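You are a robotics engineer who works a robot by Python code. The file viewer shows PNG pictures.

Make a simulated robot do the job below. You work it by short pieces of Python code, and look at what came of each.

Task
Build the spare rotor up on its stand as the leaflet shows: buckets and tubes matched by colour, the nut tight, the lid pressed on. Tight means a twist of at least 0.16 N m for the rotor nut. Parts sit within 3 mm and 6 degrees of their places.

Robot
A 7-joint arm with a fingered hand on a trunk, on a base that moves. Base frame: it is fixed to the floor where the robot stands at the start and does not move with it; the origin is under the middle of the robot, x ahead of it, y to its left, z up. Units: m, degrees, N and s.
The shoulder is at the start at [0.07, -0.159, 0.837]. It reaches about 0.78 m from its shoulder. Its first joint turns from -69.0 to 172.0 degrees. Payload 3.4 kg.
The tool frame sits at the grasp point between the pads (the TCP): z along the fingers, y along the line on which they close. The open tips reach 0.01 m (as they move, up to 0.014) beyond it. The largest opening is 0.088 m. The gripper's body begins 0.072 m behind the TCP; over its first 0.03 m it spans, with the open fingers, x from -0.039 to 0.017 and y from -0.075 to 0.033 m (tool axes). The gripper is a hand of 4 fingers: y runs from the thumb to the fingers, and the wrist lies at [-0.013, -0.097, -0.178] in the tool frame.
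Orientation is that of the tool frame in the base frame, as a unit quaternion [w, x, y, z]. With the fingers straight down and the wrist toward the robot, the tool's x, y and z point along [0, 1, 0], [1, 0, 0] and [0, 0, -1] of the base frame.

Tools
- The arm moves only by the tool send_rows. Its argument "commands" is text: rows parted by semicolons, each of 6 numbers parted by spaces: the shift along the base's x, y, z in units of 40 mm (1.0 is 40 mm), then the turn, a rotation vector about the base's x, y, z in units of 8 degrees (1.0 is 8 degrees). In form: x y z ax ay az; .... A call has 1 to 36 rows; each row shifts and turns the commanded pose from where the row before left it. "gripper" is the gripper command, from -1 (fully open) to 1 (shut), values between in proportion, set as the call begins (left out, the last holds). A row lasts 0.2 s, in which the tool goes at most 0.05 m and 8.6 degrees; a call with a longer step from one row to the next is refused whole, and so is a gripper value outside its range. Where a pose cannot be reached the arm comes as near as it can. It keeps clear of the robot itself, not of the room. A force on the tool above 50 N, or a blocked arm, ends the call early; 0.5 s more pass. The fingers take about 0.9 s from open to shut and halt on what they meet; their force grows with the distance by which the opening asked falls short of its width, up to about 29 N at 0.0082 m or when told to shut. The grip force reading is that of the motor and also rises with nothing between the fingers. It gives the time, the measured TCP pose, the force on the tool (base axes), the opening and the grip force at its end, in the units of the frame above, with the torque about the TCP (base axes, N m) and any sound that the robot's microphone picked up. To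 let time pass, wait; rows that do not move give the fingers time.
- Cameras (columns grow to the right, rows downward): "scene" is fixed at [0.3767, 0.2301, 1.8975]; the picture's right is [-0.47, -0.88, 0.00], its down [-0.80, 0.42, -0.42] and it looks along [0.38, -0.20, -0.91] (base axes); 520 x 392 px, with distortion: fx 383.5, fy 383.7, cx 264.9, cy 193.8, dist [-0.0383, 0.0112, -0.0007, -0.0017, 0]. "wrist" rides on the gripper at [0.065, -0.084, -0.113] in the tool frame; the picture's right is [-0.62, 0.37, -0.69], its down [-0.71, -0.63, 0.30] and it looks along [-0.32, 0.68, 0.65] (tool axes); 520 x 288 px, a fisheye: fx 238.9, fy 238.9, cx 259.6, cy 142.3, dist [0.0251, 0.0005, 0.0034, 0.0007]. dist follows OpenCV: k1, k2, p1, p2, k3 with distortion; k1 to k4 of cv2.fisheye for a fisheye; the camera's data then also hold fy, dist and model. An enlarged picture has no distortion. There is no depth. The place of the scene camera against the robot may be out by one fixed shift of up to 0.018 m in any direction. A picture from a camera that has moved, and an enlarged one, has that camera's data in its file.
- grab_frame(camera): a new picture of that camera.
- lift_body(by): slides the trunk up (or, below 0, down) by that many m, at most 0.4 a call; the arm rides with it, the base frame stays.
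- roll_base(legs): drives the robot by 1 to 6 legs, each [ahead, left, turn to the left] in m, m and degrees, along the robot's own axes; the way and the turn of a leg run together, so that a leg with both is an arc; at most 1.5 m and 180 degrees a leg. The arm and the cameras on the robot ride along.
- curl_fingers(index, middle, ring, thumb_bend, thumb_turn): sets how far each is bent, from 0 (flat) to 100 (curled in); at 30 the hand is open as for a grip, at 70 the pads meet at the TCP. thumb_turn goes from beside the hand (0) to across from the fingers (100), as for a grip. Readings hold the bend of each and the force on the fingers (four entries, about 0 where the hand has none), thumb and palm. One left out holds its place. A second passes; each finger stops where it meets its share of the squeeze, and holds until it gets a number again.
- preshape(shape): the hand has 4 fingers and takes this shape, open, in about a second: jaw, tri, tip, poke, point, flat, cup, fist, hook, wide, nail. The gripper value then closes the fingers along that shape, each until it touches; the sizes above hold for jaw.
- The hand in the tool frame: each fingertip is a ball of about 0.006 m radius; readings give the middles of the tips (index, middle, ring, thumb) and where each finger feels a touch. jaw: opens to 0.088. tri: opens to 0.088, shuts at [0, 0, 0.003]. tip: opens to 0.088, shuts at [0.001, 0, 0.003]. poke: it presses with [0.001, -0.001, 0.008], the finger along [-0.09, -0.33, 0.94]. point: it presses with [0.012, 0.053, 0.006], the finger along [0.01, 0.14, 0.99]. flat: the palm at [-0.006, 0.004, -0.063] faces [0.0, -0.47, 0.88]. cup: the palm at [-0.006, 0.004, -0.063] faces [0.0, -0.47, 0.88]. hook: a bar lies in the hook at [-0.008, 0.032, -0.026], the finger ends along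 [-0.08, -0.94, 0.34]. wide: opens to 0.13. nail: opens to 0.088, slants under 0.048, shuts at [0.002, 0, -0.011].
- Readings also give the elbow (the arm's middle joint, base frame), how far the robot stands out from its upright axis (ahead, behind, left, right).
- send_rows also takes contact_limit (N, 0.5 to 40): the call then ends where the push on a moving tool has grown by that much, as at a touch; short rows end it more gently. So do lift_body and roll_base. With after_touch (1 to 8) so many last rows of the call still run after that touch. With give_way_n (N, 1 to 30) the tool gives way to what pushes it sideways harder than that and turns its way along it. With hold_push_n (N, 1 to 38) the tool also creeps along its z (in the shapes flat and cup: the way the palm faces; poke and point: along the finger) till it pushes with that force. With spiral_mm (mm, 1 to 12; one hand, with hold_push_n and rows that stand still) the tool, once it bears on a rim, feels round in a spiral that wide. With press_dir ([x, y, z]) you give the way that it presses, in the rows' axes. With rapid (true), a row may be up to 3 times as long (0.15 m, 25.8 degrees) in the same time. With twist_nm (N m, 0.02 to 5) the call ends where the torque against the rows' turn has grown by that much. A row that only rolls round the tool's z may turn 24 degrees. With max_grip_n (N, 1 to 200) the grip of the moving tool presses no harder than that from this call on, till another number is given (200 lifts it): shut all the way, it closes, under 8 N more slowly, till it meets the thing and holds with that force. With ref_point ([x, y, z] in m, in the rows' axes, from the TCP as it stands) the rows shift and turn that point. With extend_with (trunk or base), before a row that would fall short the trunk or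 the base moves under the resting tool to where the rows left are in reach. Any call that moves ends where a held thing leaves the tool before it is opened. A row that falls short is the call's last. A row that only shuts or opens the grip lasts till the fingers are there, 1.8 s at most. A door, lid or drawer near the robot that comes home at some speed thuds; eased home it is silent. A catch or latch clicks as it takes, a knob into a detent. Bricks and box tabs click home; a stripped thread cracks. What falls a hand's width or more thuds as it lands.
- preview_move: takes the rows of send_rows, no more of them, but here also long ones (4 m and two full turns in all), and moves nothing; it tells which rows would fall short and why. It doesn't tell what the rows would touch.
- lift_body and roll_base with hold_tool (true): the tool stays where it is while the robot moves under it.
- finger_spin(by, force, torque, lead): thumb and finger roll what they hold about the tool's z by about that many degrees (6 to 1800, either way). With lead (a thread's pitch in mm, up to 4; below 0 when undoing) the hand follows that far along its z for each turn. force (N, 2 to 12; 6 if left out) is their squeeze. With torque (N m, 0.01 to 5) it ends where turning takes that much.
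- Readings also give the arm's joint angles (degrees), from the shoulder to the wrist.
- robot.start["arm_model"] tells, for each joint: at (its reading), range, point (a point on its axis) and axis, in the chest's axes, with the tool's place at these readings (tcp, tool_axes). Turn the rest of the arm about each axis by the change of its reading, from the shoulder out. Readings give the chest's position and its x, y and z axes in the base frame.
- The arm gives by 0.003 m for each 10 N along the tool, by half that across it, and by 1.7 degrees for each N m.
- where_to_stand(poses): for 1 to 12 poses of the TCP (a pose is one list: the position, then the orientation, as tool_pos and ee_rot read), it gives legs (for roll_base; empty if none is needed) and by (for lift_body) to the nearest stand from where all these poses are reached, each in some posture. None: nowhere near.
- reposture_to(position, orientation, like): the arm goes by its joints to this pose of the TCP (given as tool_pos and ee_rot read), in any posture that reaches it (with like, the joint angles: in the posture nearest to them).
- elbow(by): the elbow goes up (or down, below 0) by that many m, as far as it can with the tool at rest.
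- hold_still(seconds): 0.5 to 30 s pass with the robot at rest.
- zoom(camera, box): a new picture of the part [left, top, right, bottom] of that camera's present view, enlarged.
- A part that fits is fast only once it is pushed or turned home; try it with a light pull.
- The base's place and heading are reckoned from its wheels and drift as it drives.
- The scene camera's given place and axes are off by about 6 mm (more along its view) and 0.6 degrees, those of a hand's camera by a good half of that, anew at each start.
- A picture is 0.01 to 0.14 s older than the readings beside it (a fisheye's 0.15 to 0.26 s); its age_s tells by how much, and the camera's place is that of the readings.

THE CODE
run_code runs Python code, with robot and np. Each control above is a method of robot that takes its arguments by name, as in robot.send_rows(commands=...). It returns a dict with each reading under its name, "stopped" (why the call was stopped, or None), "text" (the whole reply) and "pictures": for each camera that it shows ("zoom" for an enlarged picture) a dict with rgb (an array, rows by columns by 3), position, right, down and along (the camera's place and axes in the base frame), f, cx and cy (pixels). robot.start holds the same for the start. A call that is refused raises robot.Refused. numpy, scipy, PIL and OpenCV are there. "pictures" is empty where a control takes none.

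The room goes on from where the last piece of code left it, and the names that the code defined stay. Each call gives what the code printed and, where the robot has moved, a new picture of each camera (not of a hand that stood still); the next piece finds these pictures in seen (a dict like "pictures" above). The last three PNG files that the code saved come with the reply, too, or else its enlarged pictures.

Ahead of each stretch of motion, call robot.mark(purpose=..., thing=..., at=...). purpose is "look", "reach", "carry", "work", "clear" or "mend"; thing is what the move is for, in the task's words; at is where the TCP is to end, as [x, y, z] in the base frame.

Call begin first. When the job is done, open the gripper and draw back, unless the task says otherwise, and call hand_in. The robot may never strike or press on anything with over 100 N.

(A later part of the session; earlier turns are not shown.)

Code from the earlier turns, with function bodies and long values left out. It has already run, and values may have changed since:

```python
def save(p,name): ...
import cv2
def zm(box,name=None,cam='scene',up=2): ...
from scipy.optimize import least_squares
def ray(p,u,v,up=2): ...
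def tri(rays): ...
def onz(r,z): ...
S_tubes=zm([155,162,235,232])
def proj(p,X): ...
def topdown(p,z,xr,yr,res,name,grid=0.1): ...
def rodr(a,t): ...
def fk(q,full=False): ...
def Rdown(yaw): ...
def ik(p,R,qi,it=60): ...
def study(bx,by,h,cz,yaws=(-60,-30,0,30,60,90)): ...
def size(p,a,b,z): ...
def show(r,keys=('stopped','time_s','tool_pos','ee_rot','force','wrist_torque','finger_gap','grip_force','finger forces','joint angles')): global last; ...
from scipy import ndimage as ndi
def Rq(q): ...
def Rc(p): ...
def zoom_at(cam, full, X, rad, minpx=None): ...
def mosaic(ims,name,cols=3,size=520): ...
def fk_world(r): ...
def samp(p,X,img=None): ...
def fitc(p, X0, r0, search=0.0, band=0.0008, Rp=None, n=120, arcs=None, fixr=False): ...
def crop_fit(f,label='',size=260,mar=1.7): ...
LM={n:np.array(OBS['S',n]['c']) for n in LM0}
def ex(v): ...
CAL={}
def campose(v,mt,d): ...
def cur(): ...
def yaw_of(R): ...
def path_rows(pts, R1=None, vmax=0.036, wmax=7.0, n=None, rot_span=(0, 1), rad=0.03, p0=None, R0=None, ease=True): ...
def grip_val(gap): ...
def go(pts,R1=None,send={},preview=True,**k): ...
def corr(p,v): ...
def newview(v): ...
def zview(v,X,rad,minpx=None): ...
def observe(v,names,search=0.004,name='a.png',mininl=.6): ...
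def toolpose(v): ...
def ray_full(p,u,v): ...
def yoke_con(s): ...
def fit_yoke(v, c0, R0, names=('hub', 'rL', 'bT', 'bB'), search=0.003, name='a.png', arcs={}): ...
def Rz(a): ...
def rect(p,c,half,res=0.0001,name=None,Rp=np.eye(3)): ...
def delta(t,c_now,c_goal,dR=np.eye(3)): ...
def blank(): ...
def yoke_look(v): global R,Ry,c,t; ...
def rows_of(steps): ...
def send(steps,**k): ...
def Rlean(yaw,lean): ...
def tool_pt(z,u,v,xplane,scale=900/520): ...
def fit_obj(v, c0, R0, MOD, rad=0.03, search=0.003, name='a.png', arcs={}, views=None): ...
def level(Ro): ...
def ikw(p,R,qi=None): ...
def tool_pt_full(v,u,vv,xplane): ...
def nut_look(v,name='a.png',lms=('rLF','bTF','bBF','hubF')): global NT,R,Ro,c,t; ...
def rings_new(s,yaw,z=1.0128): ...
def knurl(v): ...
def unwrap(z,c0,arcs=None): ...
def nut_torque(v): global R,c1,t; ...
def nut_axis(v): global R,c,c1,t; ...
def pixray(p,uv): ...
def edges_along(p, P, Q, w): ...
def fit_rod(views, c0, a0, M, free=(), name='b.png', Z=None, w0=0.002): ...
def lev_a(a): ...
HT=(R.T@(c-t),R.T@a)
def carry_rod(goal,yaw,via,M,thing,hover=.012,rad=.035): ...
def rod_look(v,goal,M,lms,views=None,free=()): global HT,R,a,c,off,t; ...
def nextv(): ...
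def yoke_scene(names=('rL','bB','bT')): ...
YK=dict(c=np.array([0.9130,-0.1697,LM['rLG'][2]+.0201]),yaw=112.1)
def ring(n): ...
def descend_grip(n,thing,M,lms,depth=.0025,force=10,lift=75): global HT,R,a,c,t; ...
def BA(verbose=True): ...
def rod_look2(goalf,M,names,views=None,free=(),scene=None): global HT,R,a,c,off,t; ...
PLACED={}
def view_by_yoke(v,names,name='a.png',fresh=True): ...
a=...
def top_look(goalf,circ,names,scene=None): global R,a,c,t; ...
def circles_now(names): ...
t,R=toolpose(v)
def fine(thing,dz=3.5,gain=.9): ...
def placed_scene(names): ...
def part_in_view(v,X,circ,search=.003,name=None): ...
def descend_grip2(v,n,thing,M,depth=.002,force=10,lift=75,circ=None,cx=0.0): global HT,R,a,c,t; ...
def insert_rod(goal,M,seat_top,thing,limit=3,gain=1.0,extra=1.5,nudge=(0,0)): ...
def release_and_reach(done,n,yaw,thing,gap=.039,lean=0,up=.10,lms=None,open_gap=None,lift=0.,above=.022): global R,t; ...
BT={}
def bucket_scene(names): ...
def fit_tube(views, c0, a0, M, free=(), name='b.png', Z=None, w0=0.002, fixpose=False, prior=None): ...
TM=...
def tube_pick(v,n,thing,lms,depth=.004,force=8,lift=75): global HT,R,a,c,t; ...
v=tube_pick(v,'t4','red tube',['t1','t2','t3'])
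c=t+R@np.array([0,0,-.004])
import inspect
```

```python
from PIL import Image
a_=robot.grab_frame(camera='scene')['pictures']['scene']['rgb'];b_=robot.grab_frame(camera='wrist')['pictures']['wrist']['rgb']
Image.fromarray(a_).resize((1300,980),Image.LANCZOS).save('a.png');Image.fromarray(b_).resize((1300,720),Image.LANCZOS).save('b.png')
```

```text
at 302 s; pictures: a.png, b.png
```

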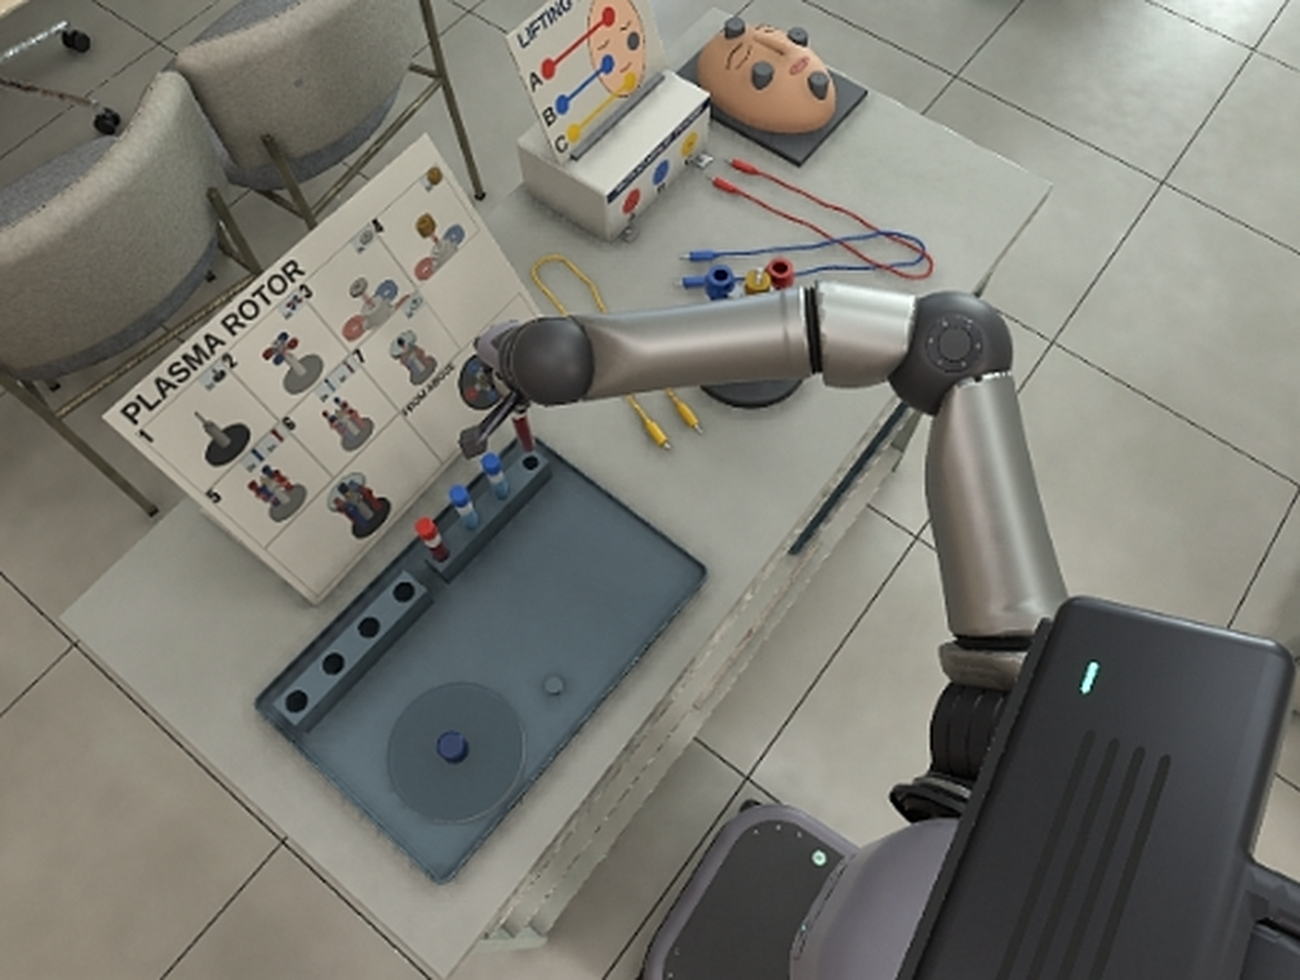

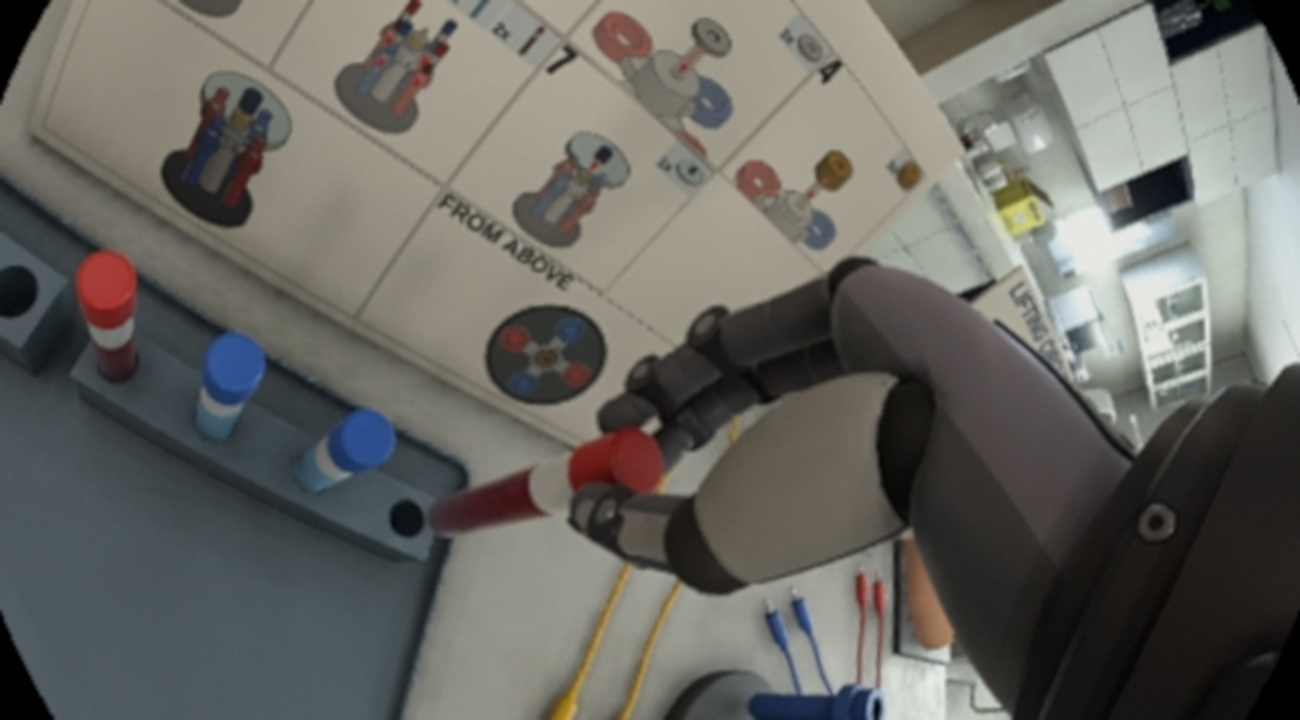

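```python
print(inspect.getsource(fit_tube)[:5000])
t,R=toolpose(v);c0=t+R@np.array([.0005,-.001,-.0048]);print(c0)
ims=[]
for w,X,rad in [(v,c0-[0,0,.055],.07),(v,c0-[0,0,.105],.02),('S',c0-[0,0,.1],.04)]:
    z=zview(w,X,rad);ims.append(z['rgb'])
mosaic(ims,'a.png',3,520)
```

```text
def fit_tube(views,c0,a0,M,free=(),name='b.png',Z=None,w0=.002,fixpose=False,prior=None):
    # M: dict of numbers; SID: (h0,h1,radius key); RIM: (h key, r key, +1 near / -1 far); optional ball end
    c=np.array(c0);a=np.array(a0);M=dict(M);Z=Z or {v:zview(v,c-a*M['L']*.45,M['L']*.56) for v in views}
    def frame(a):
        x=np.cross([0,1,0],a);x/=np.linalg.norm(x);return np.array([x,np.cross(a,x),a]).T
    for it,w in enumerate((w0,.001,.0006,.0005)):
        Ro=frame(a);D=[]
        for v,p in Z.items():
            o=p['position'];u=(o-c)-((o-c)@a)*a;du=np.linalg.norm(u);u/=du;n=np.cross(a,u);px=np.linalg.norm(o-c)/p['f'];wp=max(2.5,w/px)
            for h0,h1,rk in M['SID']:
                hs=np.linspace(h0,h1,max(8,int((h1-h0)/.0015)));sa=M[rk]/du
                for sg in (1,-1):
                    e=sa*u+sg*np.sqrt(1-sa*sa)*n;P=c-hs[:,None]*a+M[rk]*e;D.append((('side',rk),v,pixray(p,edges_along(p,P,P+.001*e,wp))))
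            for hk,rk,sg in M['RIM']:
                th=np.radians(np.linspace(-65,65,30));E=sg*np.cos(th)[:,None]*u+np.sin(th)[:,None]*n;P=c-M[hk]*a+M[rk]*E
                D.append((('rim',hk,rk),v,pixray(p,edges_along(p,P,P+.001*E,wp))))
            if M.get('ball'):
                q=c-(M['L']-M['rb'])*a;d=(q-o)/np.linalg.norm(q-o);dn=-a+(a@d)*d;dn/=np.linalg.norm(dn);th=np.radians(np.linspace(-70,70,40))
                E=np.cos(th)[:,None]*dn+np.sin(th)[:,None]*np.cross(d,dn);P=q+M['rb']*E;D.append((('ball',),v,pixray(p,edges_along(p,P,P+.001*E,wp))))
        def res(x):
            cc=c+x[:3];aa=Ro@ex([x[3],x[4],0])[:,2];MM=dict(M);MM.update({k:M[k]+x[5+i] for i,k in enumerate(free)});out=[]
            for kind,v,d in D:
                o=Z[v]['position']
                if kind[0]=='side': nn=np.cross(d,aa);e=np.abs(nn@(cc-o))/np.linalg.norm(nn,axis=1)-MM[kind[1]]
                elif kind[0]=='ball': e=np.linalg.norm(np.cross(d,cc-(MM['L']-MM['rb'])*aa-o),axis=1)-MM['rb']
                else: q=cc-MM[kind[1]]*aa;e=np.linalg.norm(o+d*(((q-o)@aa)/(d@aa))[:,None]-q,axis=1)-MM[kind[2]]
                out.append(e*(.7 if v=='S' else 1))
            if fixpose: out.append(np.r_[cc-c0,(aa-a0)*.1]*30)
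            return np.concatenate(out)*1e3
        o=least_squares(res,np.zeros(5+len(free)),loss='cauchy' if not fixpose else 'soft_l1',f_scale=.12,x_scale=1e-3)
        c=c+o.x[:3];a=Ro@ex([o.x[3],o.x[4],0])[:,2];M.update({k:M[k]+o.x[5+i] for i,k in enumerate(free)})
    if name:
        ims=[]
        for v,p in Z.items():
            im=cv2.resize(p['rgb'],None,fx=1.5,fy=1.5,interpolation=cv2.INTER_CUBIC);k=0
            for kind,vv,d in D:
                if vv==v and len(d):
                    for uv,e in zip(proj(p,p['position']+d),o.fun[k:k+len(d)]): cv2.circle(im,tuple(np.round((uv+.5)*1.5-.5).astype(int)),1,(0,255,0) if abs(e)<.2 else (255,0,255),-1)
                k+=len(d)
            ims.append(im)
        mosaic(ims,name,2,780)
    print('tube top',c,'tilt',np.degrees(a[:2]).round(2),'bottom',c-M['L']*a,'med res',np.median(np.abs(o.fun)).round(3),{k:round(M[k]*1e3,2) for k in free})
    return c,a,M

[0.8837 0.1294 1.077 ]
at 302 s; pictures: a.png
```

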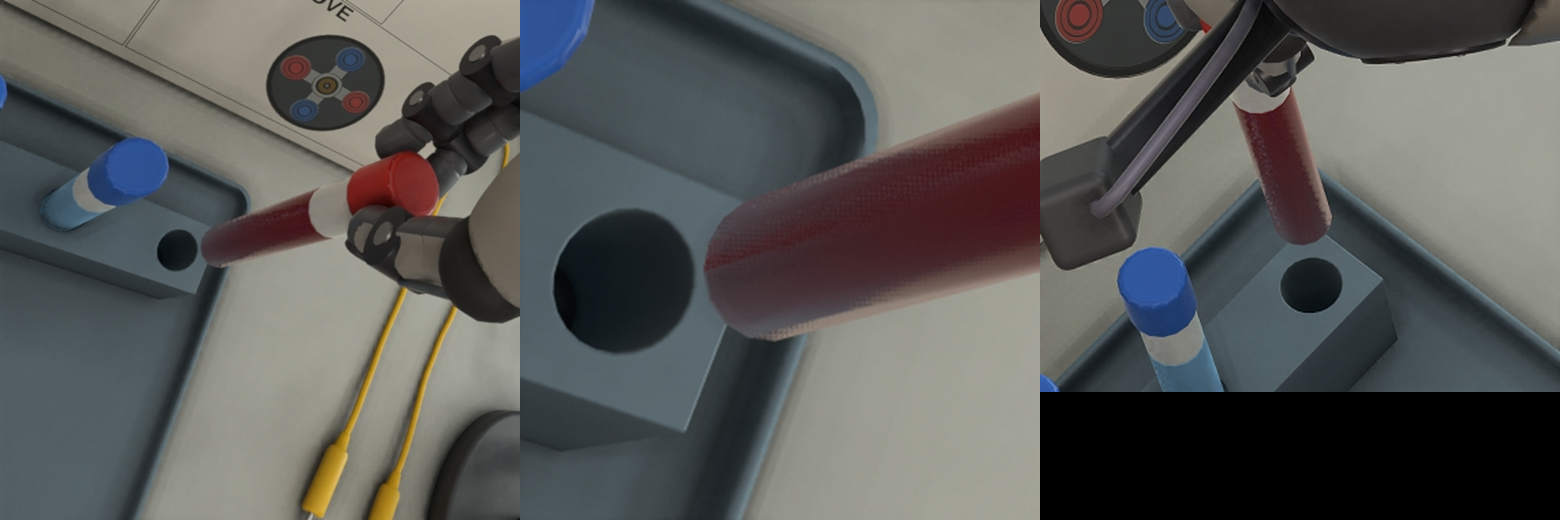

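```python
TM2=dict(TM,L=.108,SID=[(.002,.014,'rc'),(.022,.034,'rb'),(.04,.098,'rb')],RIM=[('ht','rt',-1),('hc','rc',1),('hl','rb',1),('L','rbot',1)],rbot=.008)
for L0 in (.104,.108,.112):
    c,a,M_=fit_tube([v],c0,np.array([0,0,1.]),dict(TM2,L=L0),free=('L',),name='b.png',w0=.003)
c,a,M_=fit_tube([v,'S'],c,a,M_,free=('L',),name='c.png')
```

```text
tube top [0.8835 0.1309 1.0782] tilt [0.14 1.36] bottom [0.8833 0.1282 0.9673] med res 0.114 {'L': np.float64(110.99)}
tube top [0.8834 0.1307 1.0782] tilt [-0.23  0.99] bottom [0.8839 0.1288 0.9641] med res 0.186 {'L': np.float64(114.15)}
tube top [0.8834 0.1307 1.0783] tilt [-0.26  0.86] bottom [0.8839 0.129  0.9641] med res 0.178 {'L': np.float64(114.18)}
tube top [0.8808 0.1319 1.081 ] tilt [-1.86  1.25] bottom [0.8846 0.1293 0.9644] med res 0.218 {'L': np.float64(116.65)}
at 302 s; pictures: b.png, c.png
```

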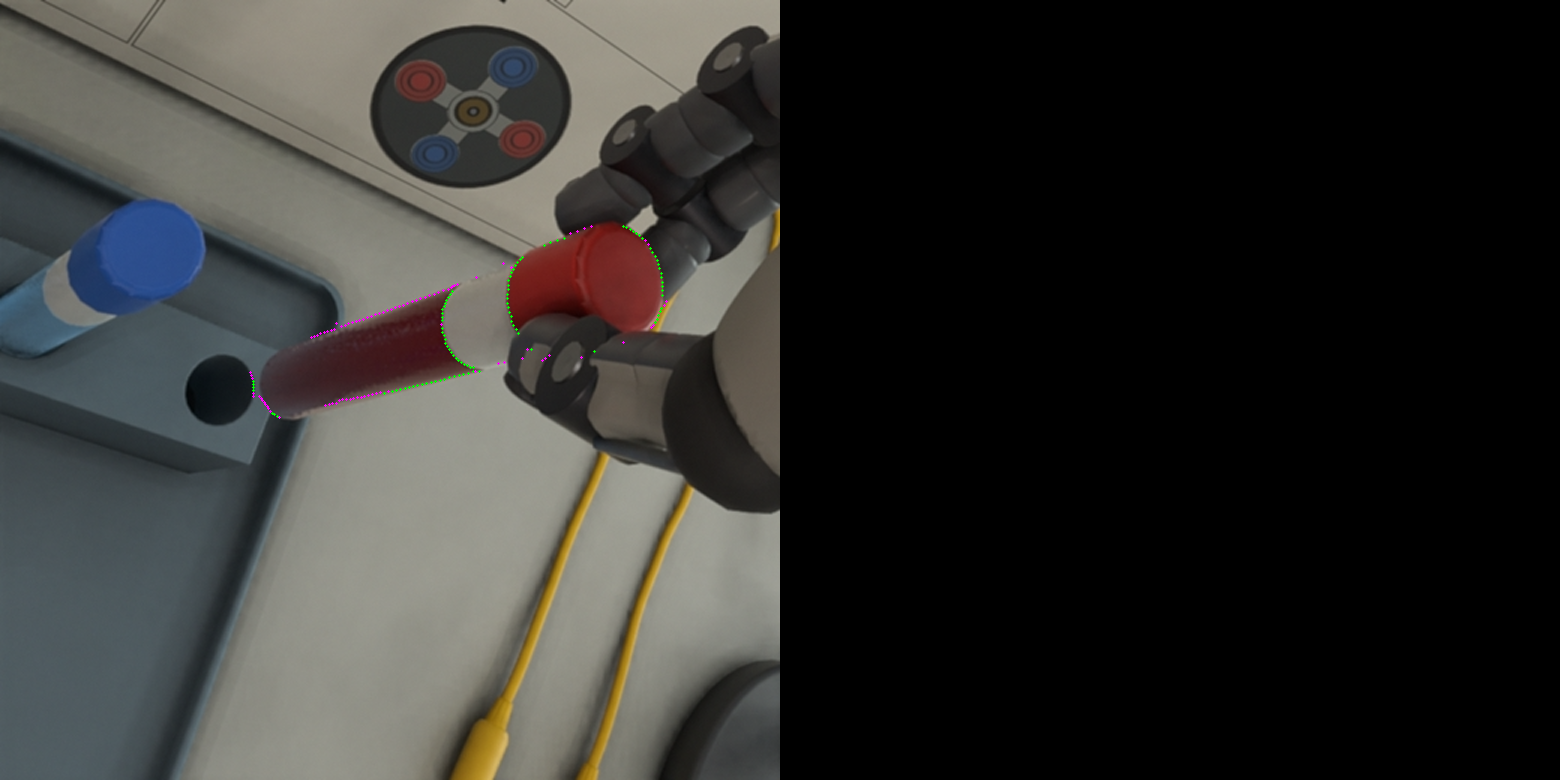

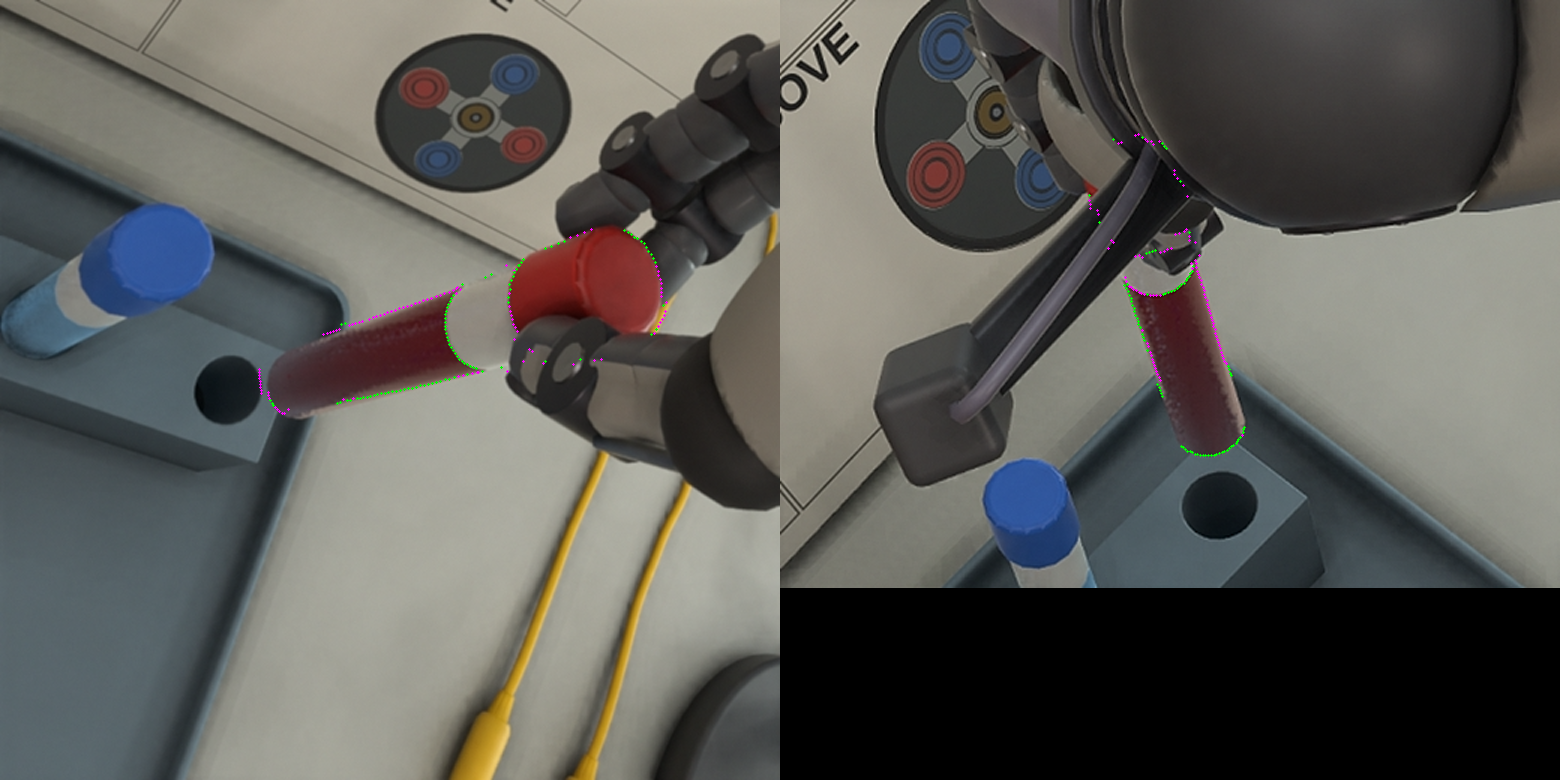

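```python
observe(v,['t1','t2','t3'],search=.004,name='c.png');BA(False);t,R=toolpose(v);print(t,(CAL[v][:3]*1e3).round(1),np.degrees(CAL[v][3:]).round(2))
c0=t+R@np.array([.0,-.001,-.0055]);print(c0)
ims=[]
for w,X,rad in [(v,c0-[0,0,.012],.022),(v,c0-[0,0,.108],.014),('S',c0-[0,0,.11],.016),(v,c0-[0,0,.06],.02)]:
    z=zview(w,X,rad);ims.append(z['rgb'])
mosaic(ims,'a.png',2,760)
```

```text
cost 60.2 n 199 mount [-0.1  1.   0.7] [-0.14  0.04 -0.31]
[0.8848 0.1302 1.0715] [ 0.   1.2 -0.7] [ 0.01 -0.01 -0.02]
[0.8838 0.1301 1.077 ]
at 302 s; pictures: c.png, a.png
```

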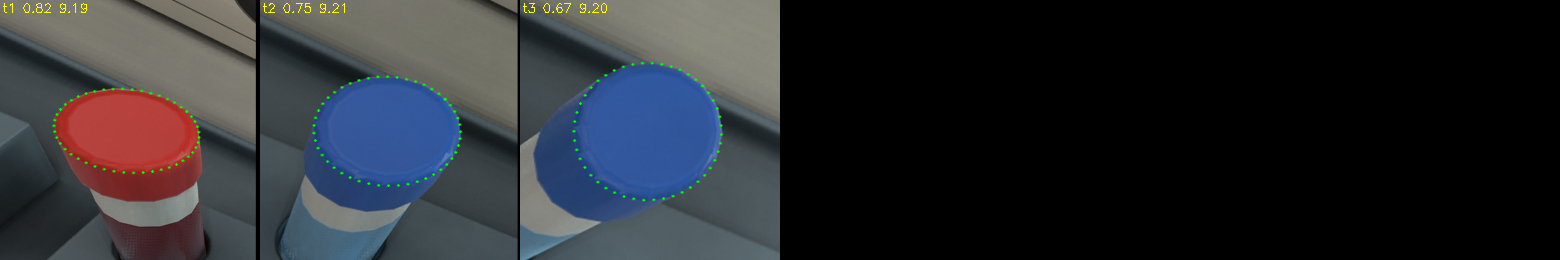

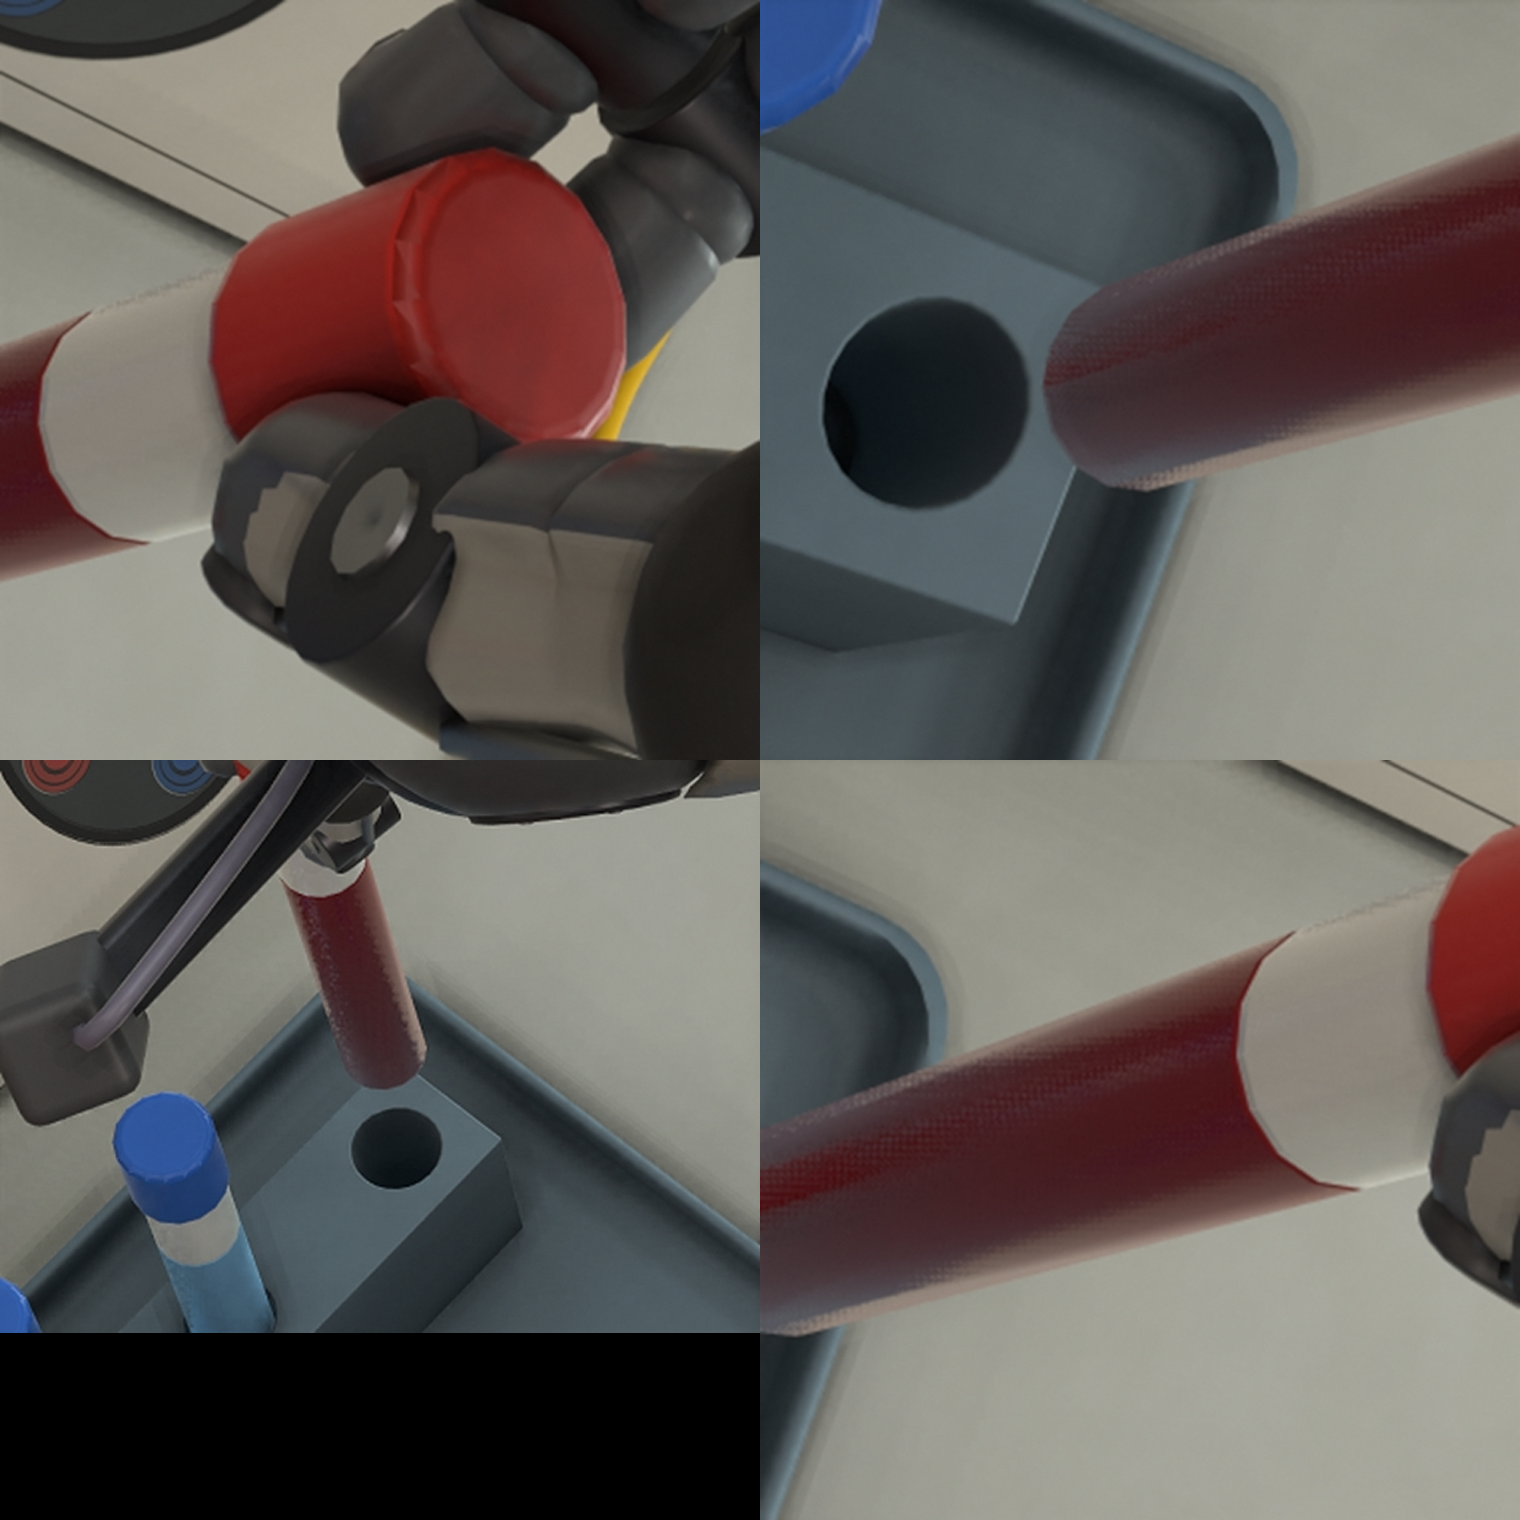

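```python
def edges_outer(p,P,Q,w,smooth=2.0,frac=.45):
    # outermost clear colour step near each image of P (outward = toward Q)
    uv=proj(p,P);nn=proj(p,Q)-uv;nn/=np.linalg.norm(nn,axis=1)[:,None]
    img=cv2.GaussianBlur(np.log(p['rgb'].astype(np.float32)+8),(0,0),0.9);s=np.arange(-w,w+.01,.4);m=len(s)
    U=uv[:,None]+s[None,:,None]*nn[:,None];H,W=img.shape[:2]
    V=np.stack([ndi.map_coordinates(img[...,k],[U[...,1],U[...,0]],order=1,mode='nearest') for k in range(3)],-1)
    V=V-0.8*V.mean(-1,keepdims=True)
    if smooth: V=ndi.gaussian_filter1d(V,smooth,axis=0,mode='nearest')
    G=np.linalg.norm(np.gradient(ndi.gaussian_filter1d(V,1.2,axis=1,mode='nearest'),axis=1),axis=-1)/.4;out=[]
    for i in range(len(P)):
        g=G[i]
        if not(w<uv[i,0]<W-w and w<uv[i,1]<H-w) or g.max()<.008: continue
        ks=[k for k in range(2,m-2) if g[k]>=g[k-1] and g[k]>g[k+1] and g[k]>max(frac*g.max(),.008)]
        if not ks: continue
        k=ks[-1];off=np.clip(.5*(g[k-1]-g[k+1])/min(g[k-1]-2*g[k]+g[k+1],-1e-9),-1,1);out.append(uv[i]+(s[k]+off*.4)*nn[i])
    return np.array(out).reshape(-1,2)
def tube_zooms(v,c,a,M,scene=False):
    Z={v+'a':zview(v,c-a*.018,.026),v+'b':zview(v,c-a*(M['L']-.028),.028)}
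    if scene: Z['S']=zview('S',c-a*(M['L']-.035),.03)
    return Z
def fit_tube2(Z,c0,a0,M,free=(),name='b.png',w0=.0015,smin=.04,wS=.7,prior=None):
    c=np.array(c0);a=np.array(a0);M=dict(M)
    def frame(a):
        x=np.cross([0,1,0],a);x/=np.linalg.norm(x);return np.array([x,np.cross(a,x),a]).T
    for it,w in enumerate((w0,.001,.0007,.0007)):
        Ro=frame(a);D=[]
        for v,p in Z.items():
            o=p['position'];u=(o-c)-((o-c)@a)*a;du=np.linalg.norm(u);u/=du;n=np.cross(a,u);px=np.linalg.norm(o-c+a*.05)/p['f'];wp=max(3,w/px)
            if v=='S': SID=[(max(smin,.04),M['L']-.002,'rb')];RIM=[('L','rb',1)]+([('hl','rb',1)] if smin<=.04 else [])
            elif v[-1]=='a': SID=[(.003,.015,'rc'),(.038,.055,'rb')];RIM=[('ht','rt',-1),('hc','rc',1),('hl','rb',1)]
            else: SID=[(.055,M['L']-.002,'rb')];RIM=[('L','rb',1)]
            for h0,h1,rk in SID:
                hs=np.linspace(h0,h1,max(8,int((h1-h0)/.001)));sa=M[rk]/du
                for sg in (1,-1):
                    e=sa*u+sg*np.sqrt(1-sa*sa)*n;P=c-hs[:,None]*a+M[rk]*e
                    D.append((('side',rk),v,pixray(p,edges_outer(p,P,P+.001*e,wp) if rk=='rb' else edges_along(p,P,P+.001*e,wp))))
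            for hk,rk,sg in RIM:
                th=np.radians(np.linspace(-72,72,40));E=sg*np.cos(th)[:,None]*u+np.sin(th)[:,None]*n;P=c-M[hk]*a+M[rk]*E
                D.append((('rim',hk,rk),v,pixray(p,edges_outer(p,P,P+.001*E,wp,smooth=.7,frac=.8) if hk=='L' else edges_along(p,P,P+.001*E,wp))))
        def res(x):
            cc=c+x[:3];aa=Ro@ex([x[3],x[4],0])[:,2];MM=dict(M);MM.update({k:M[k]+x[5+i] for i,k in enumerate(free)});out=[]
            for kind,v,d in D:
                o=Z[v]['position']
                if kind[0]=='side': nn=np.cross(d,aa);e=np.abs(nn@(cc-o))/np.linalg.norm(nn,axis=1)-MM[kind[1]]
                else: q=cc-MM[kind[1]]*aa;e=np.linalg.norm(o+d*(((q-o)@aa)/(d@aa))[:,None]-q,axis=1)-MM[kind[2]]
                out.append(e*(wS if v=='S' else 1))
            return np.concatenate(out)*1e3
        o=least_squares(res,np.zeros(5+len(free)),loss='cauchy' if it else 'soft_l1',f_scale=.15,x_scale=1e-3)
        c=c+o.x[:3];a=Ro@ex([o.x[3],o.x[4],0])[:,2];M.update({k:M[k]+o.x[5+i] for i,k in enumerate(free)})
    if name:
        ims=[]
        for v,p in Z.items():
            im=p['rgb'].copy();k=0
            for kind,vv,d in D:
                if vv==v and len(d):
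                    for uv,e in zip(proj(p,p['position']+d),o.fun[k:k+len(d)]): cv2.circle(im,tuple(np.round(uv).astype(int)),1,(0,255,0) if abs(e)<.2 else (255,0,255),-1)
                k+=len(d)
            ims.append(im)
        mosaic(ims,name,3,520)
    k=0;rep=[]
    for kind,vv,d in D:
        if len(d): rep.append('%s:%s %.2f'%(vv[-1],kind[1],np.median(o.fun[k:k+len(d)])))
        k+=len(d)
    print('tube top',c,'tilt',np.degrees(a[:2]).round(2),'bottom',c-M['L']*a,'med res',np.median(np.abs(o.fun)).round(3),{k:round(float(M[k])*1e3,2) for k in free},'\n   ',rep)
    return c,a,M
TM2=dict(L=.111,rb=.008,rc=.0091,rt=.009,ht=0.,hc=.0163,hl=.0367)
Z=tube_zooms(v,c0,np.array([0,0,1.]),TM2,True)
Zw={k:z for k,z in Z.items() if k!='S'}
c,a,M_=fit_tube2(Zw,np.array([0.8835,0.1320,1.0775]),np.array([0,0.02,1.]),TM2,free=('L','rb'),name='b.png')
c,a,M_=fit_tube2(Z,c,a,M_,free=('L','rb','hl','hc','rc','rt'),name='c.png')
```

```text
tube top [0.884  0.1319 1.0773] tilt [0.71 1.07] bottom [0.8826 0.1298 0.9681] med res 0.042 {'L': 109.15, 'rb': 7.84} 
    ['a:rc -0.10', 'a:rc -0.00', 'a:rb -0.09', 'a:rb -0.02', 'a:ht -0.00', 'a:hc 0.05', 'a:hl -0.03', 'b:rb 0.02', 'b:rb 0.03', 'b:L -0.00']
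tube top [0.8842 0.1318 1.0771] tilt [0.7  1.12] bottom [0.8829 0.1296 0.9673] med res 0.058 {'L': 109.88, 'rb': 7.85, 'hl': 36.9, 'hc': 16.7, 'rc': 9.04, 'rt': 8.87} 
    ['a:rc -0.43', 'a:rc 0.03', 'a:rb -0.06', 'a:rb -0.03', 'a:ht 0.00', 'a:hc -0.00', 'a:hl 0.03', 'b:rb 0.03', 'b:rb 0.07', 'b:L -0.02', 'S:rb -0.10', 'S:rb -0.17', 'S:L 0.01', 'S:hl -0.08']
at 302 s; pictures: b.png, c.png
```

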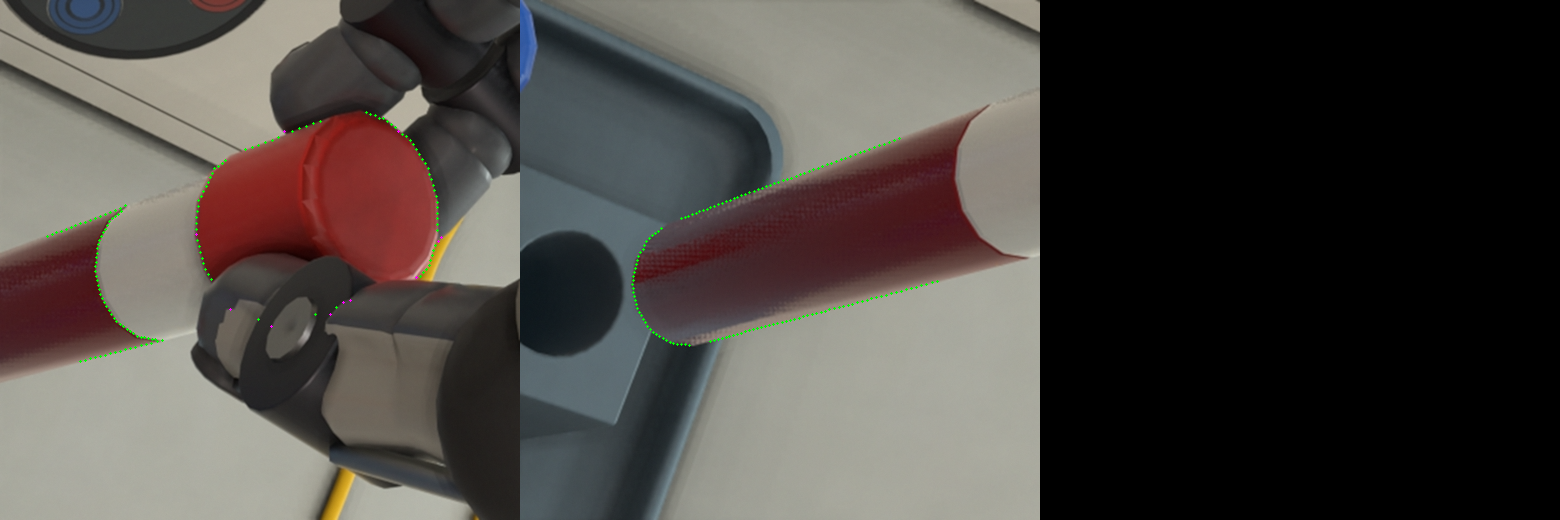

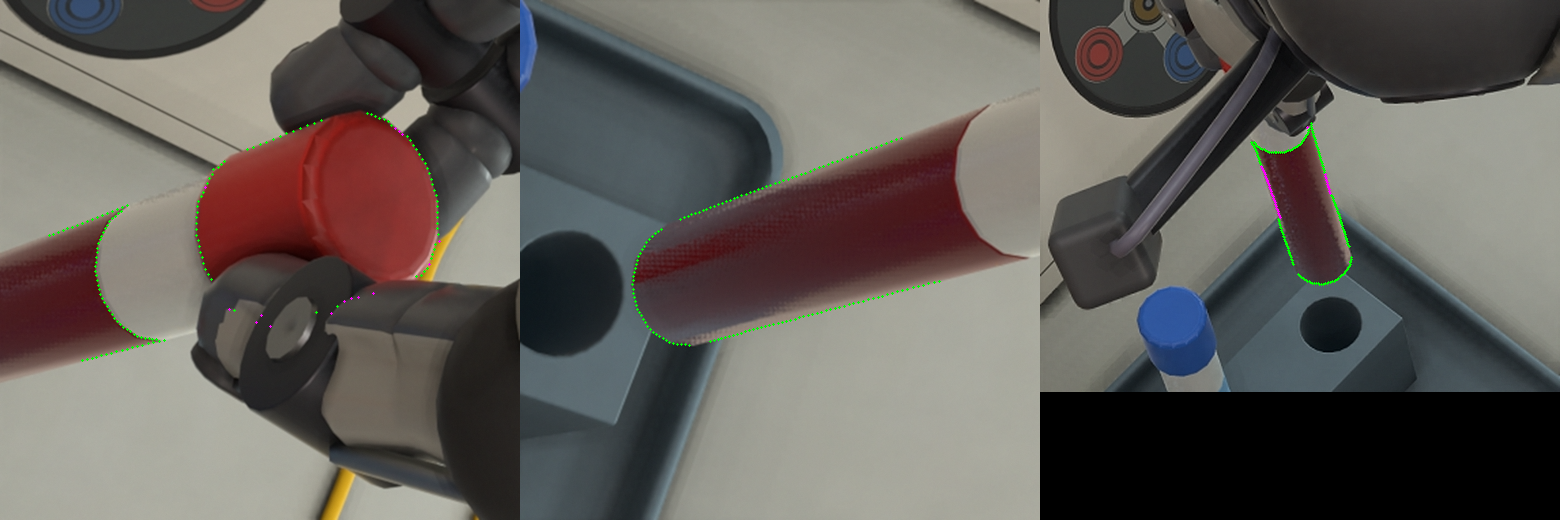

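```python
TM2=dict(M_);print({k:round(float(x)*1e3,2) for k,x in TM2.items()})
c_,a_,_=fit_tube2(Zw,c,a,TM2,name=None)
HT=(R.T@(c-t),R.T@a);print((HT[0]*1e3).round(1))
for n in ('rR','bT'): PLACED[n+'b']=BT[n]-ring(n)
for n in ('rL','bB'): PLACED[n+'b']=np.array([0,0,.012])
print(PLACED)
p=cur()[0]
carry_rod(BT['rR'],-35,[[p[0],p[1]-.03,1.135],[.915,-.10,1.178],1.178],TM2,'red tube',hover=.010,rad=.03)
```

```text
{'L': 109.88, 'rb': 7.85, 'rc': 9.04, 'rt': 8.87, 'ht': 0.0, 'hc': 16.7, 'hl': 36.9}
tube top [0.884  0.1319 1.0773] tilt [0.62 1.14] bottom [0.8828 0.1297 0.9675] med res 0.048 {} 
    ['a:rc -0.44', 'a:rc 0.04', 'a:rb -0.08', 'a:rb -0.03', 'a:ht -0.00', 'a:hc -0.04', 'a:hl -0.00', 'b:rb 0.02', 'b:rb 0.05', 'b:L -0.02']
[ 1.7 -0.4 -5.6]
{'rRb': array([ 0.0001, -0.0006,  0.012 ]), 'bTb': array([ 0.0006, -0.    ,  0.012 ]), 'bBb': array([0.   , 0.   , 0.012]), 'rLb': array([0.   , 0.   , 0.012])}
stopped=None; time_s=305.0; tool_pos=[0.933, -0.2128, 1.118]; ee_rot=[0.005, 0.886, 0.464, 0.015]; force=[-0.9, -0.1, -0.1]; wrist_torque=[0.01, 0.01, 0.04]; finger_gap=0.0118; grip_force=5.0; finger forces=[2.5, 2.8, 0.1, 0.0, 5.0, 0.1]; joint angles=[142.6, 76.4, 43.9, 76.1, 67.2, 76.7, -120.1]
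miss [ 0.2  2.9 -0.6] [[0.0073, 0.0116, 0.0028], [-0.0073, 0.0096, 0.0022], [-0.0211, -0.0041, -0.0547], [0.0002, -0.0144, 0.0024]]
at 305 s; pictures: scene, wrist
```

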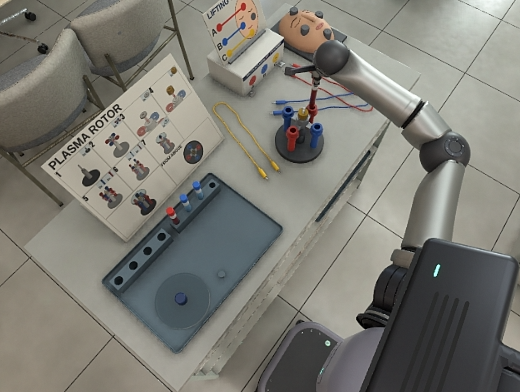

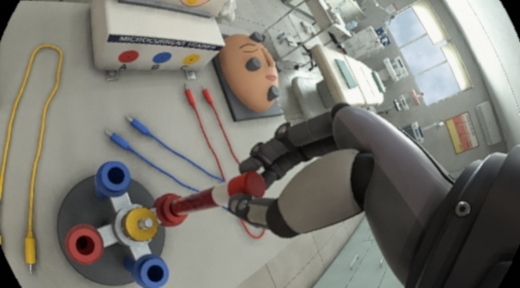

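```python
yoke_scene(('rL','bB','bT'))
bucket_scene(['rL','bB','bT'])
for n in BT: PLACED[n+'b']=BT[n]-ring(n)
print({k:(x*1e3).round(1) for k,x in PLACED.items()})
v=nextv();view_by_yoke(v,['rLb','bBb','bTb','stud','nut'])
t,R=toolpose(v);c0=t+R@HT[0];a0=R@HT[1]
Z=tube_zooms(v,c0,a0,TM2,True);Zw={k:z for k,z in Z.items() if k!='S'}
c,a,_=fit_tube2(Zw,c0,a0,TM2,name=None);print((c-TM2['L']*a-BT['rR'])*1e3,(R.T@(c-t)*1e3).round(1))
c,a,_=fit_tube2(Z,c,a,TM2,name='b.png');print((c-TM2['L']*a-BT['rR'])*1e3)
mosaic([zview(v,BT['rR'],.02)['rgb'],zview('S',BT['rR'],.02)['rgb']],'c.png',2,700)
```

```text
yoke in scene [ 0.9125 -0.1702  1.0125] yaw 115.44 ['rL', 'bB', 'bT'] res 0.01
rL True (array([ 0.8913, -0.1266,  1.0044]), np.float64(8.49), np.float64(1.0))
bB True (array([ 0.869 , -0.1913,  1.0044]), np.float64(8.48), np.float64(1.0))
bT True (array([ 0.9567, -0.1496,  1.0044]), np.float64(8.48), np.float64(1.0))
{'rRb': array([ 0. , -0.6, 12. ]), 'bTb': array([ 0.8, -0.1, 12. ]), 'bBb': array([-0.2, -0.5, 12. ]), 'rLb': array([-0.6,  0.3, 12. ])}
given mount [  66.2  -85.1 -112.2] cam-tool world [-1.   1.5  1.2] fk-tool [-1.5 -0.1  1.9]
   rLb 1.0 [-0.04  0.03 -0.05] 0.04
   bBb 1.0 [ 0.05 -0.02  0.04] 0.04
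   bTb 1.0 [ 0.05 -0.1   0.05] 0.05
   stud 0.98 [-0.02  0.07 -0.04] -0.03
   nut 0.87 [-0.13  0.16 -0.13] 0.01
view shift [-0.8  0.5  1.4] [-0.01 -0.04  0.04]
tube top [ 0.9324 -0.2108  1.1252] tilt [-0.26  0.01] bottom [ 0.9329 -0.2108  1.0153] med res 0.044 {} 
    ['a:rc -0.24', 'a:rc 0.05', 'a:rb -0.02', 'a:rb -0.07', 'a:ht -0.01', 'a:hc -0.05', 'a:hl 0.00', 'b:rb -0.00', 'b:rb 0.02', 'b:L -0.01']
[-0.2609  3.2751 10.9539] [ 1.5 -0.5 -5.8]
tube top [ 0.9329 -0.2119  1.1238] tilt [-0.1  -0.23] bottom [ 0.9331 -0.2114  1.0139] med res 0.104 {} 
    ['a:rc -0.21', 'a:rc 0.10', 'a:rb 0.05', 'a:rb -0.00', 'a:ht 0.26', 'a:hc -0.06', 'a:hl 0.04', 'b:rb 0.02', 'b:rb 0.11', 'b:L -0.03', 'S:rb -0.04', 'S:rb -0.12', 'S:L 0.39', 'S:hl 0.16']
[-0.1356  2.6933  9.5663]
at 305 s; pictures: a.png, b.png, c.png
```

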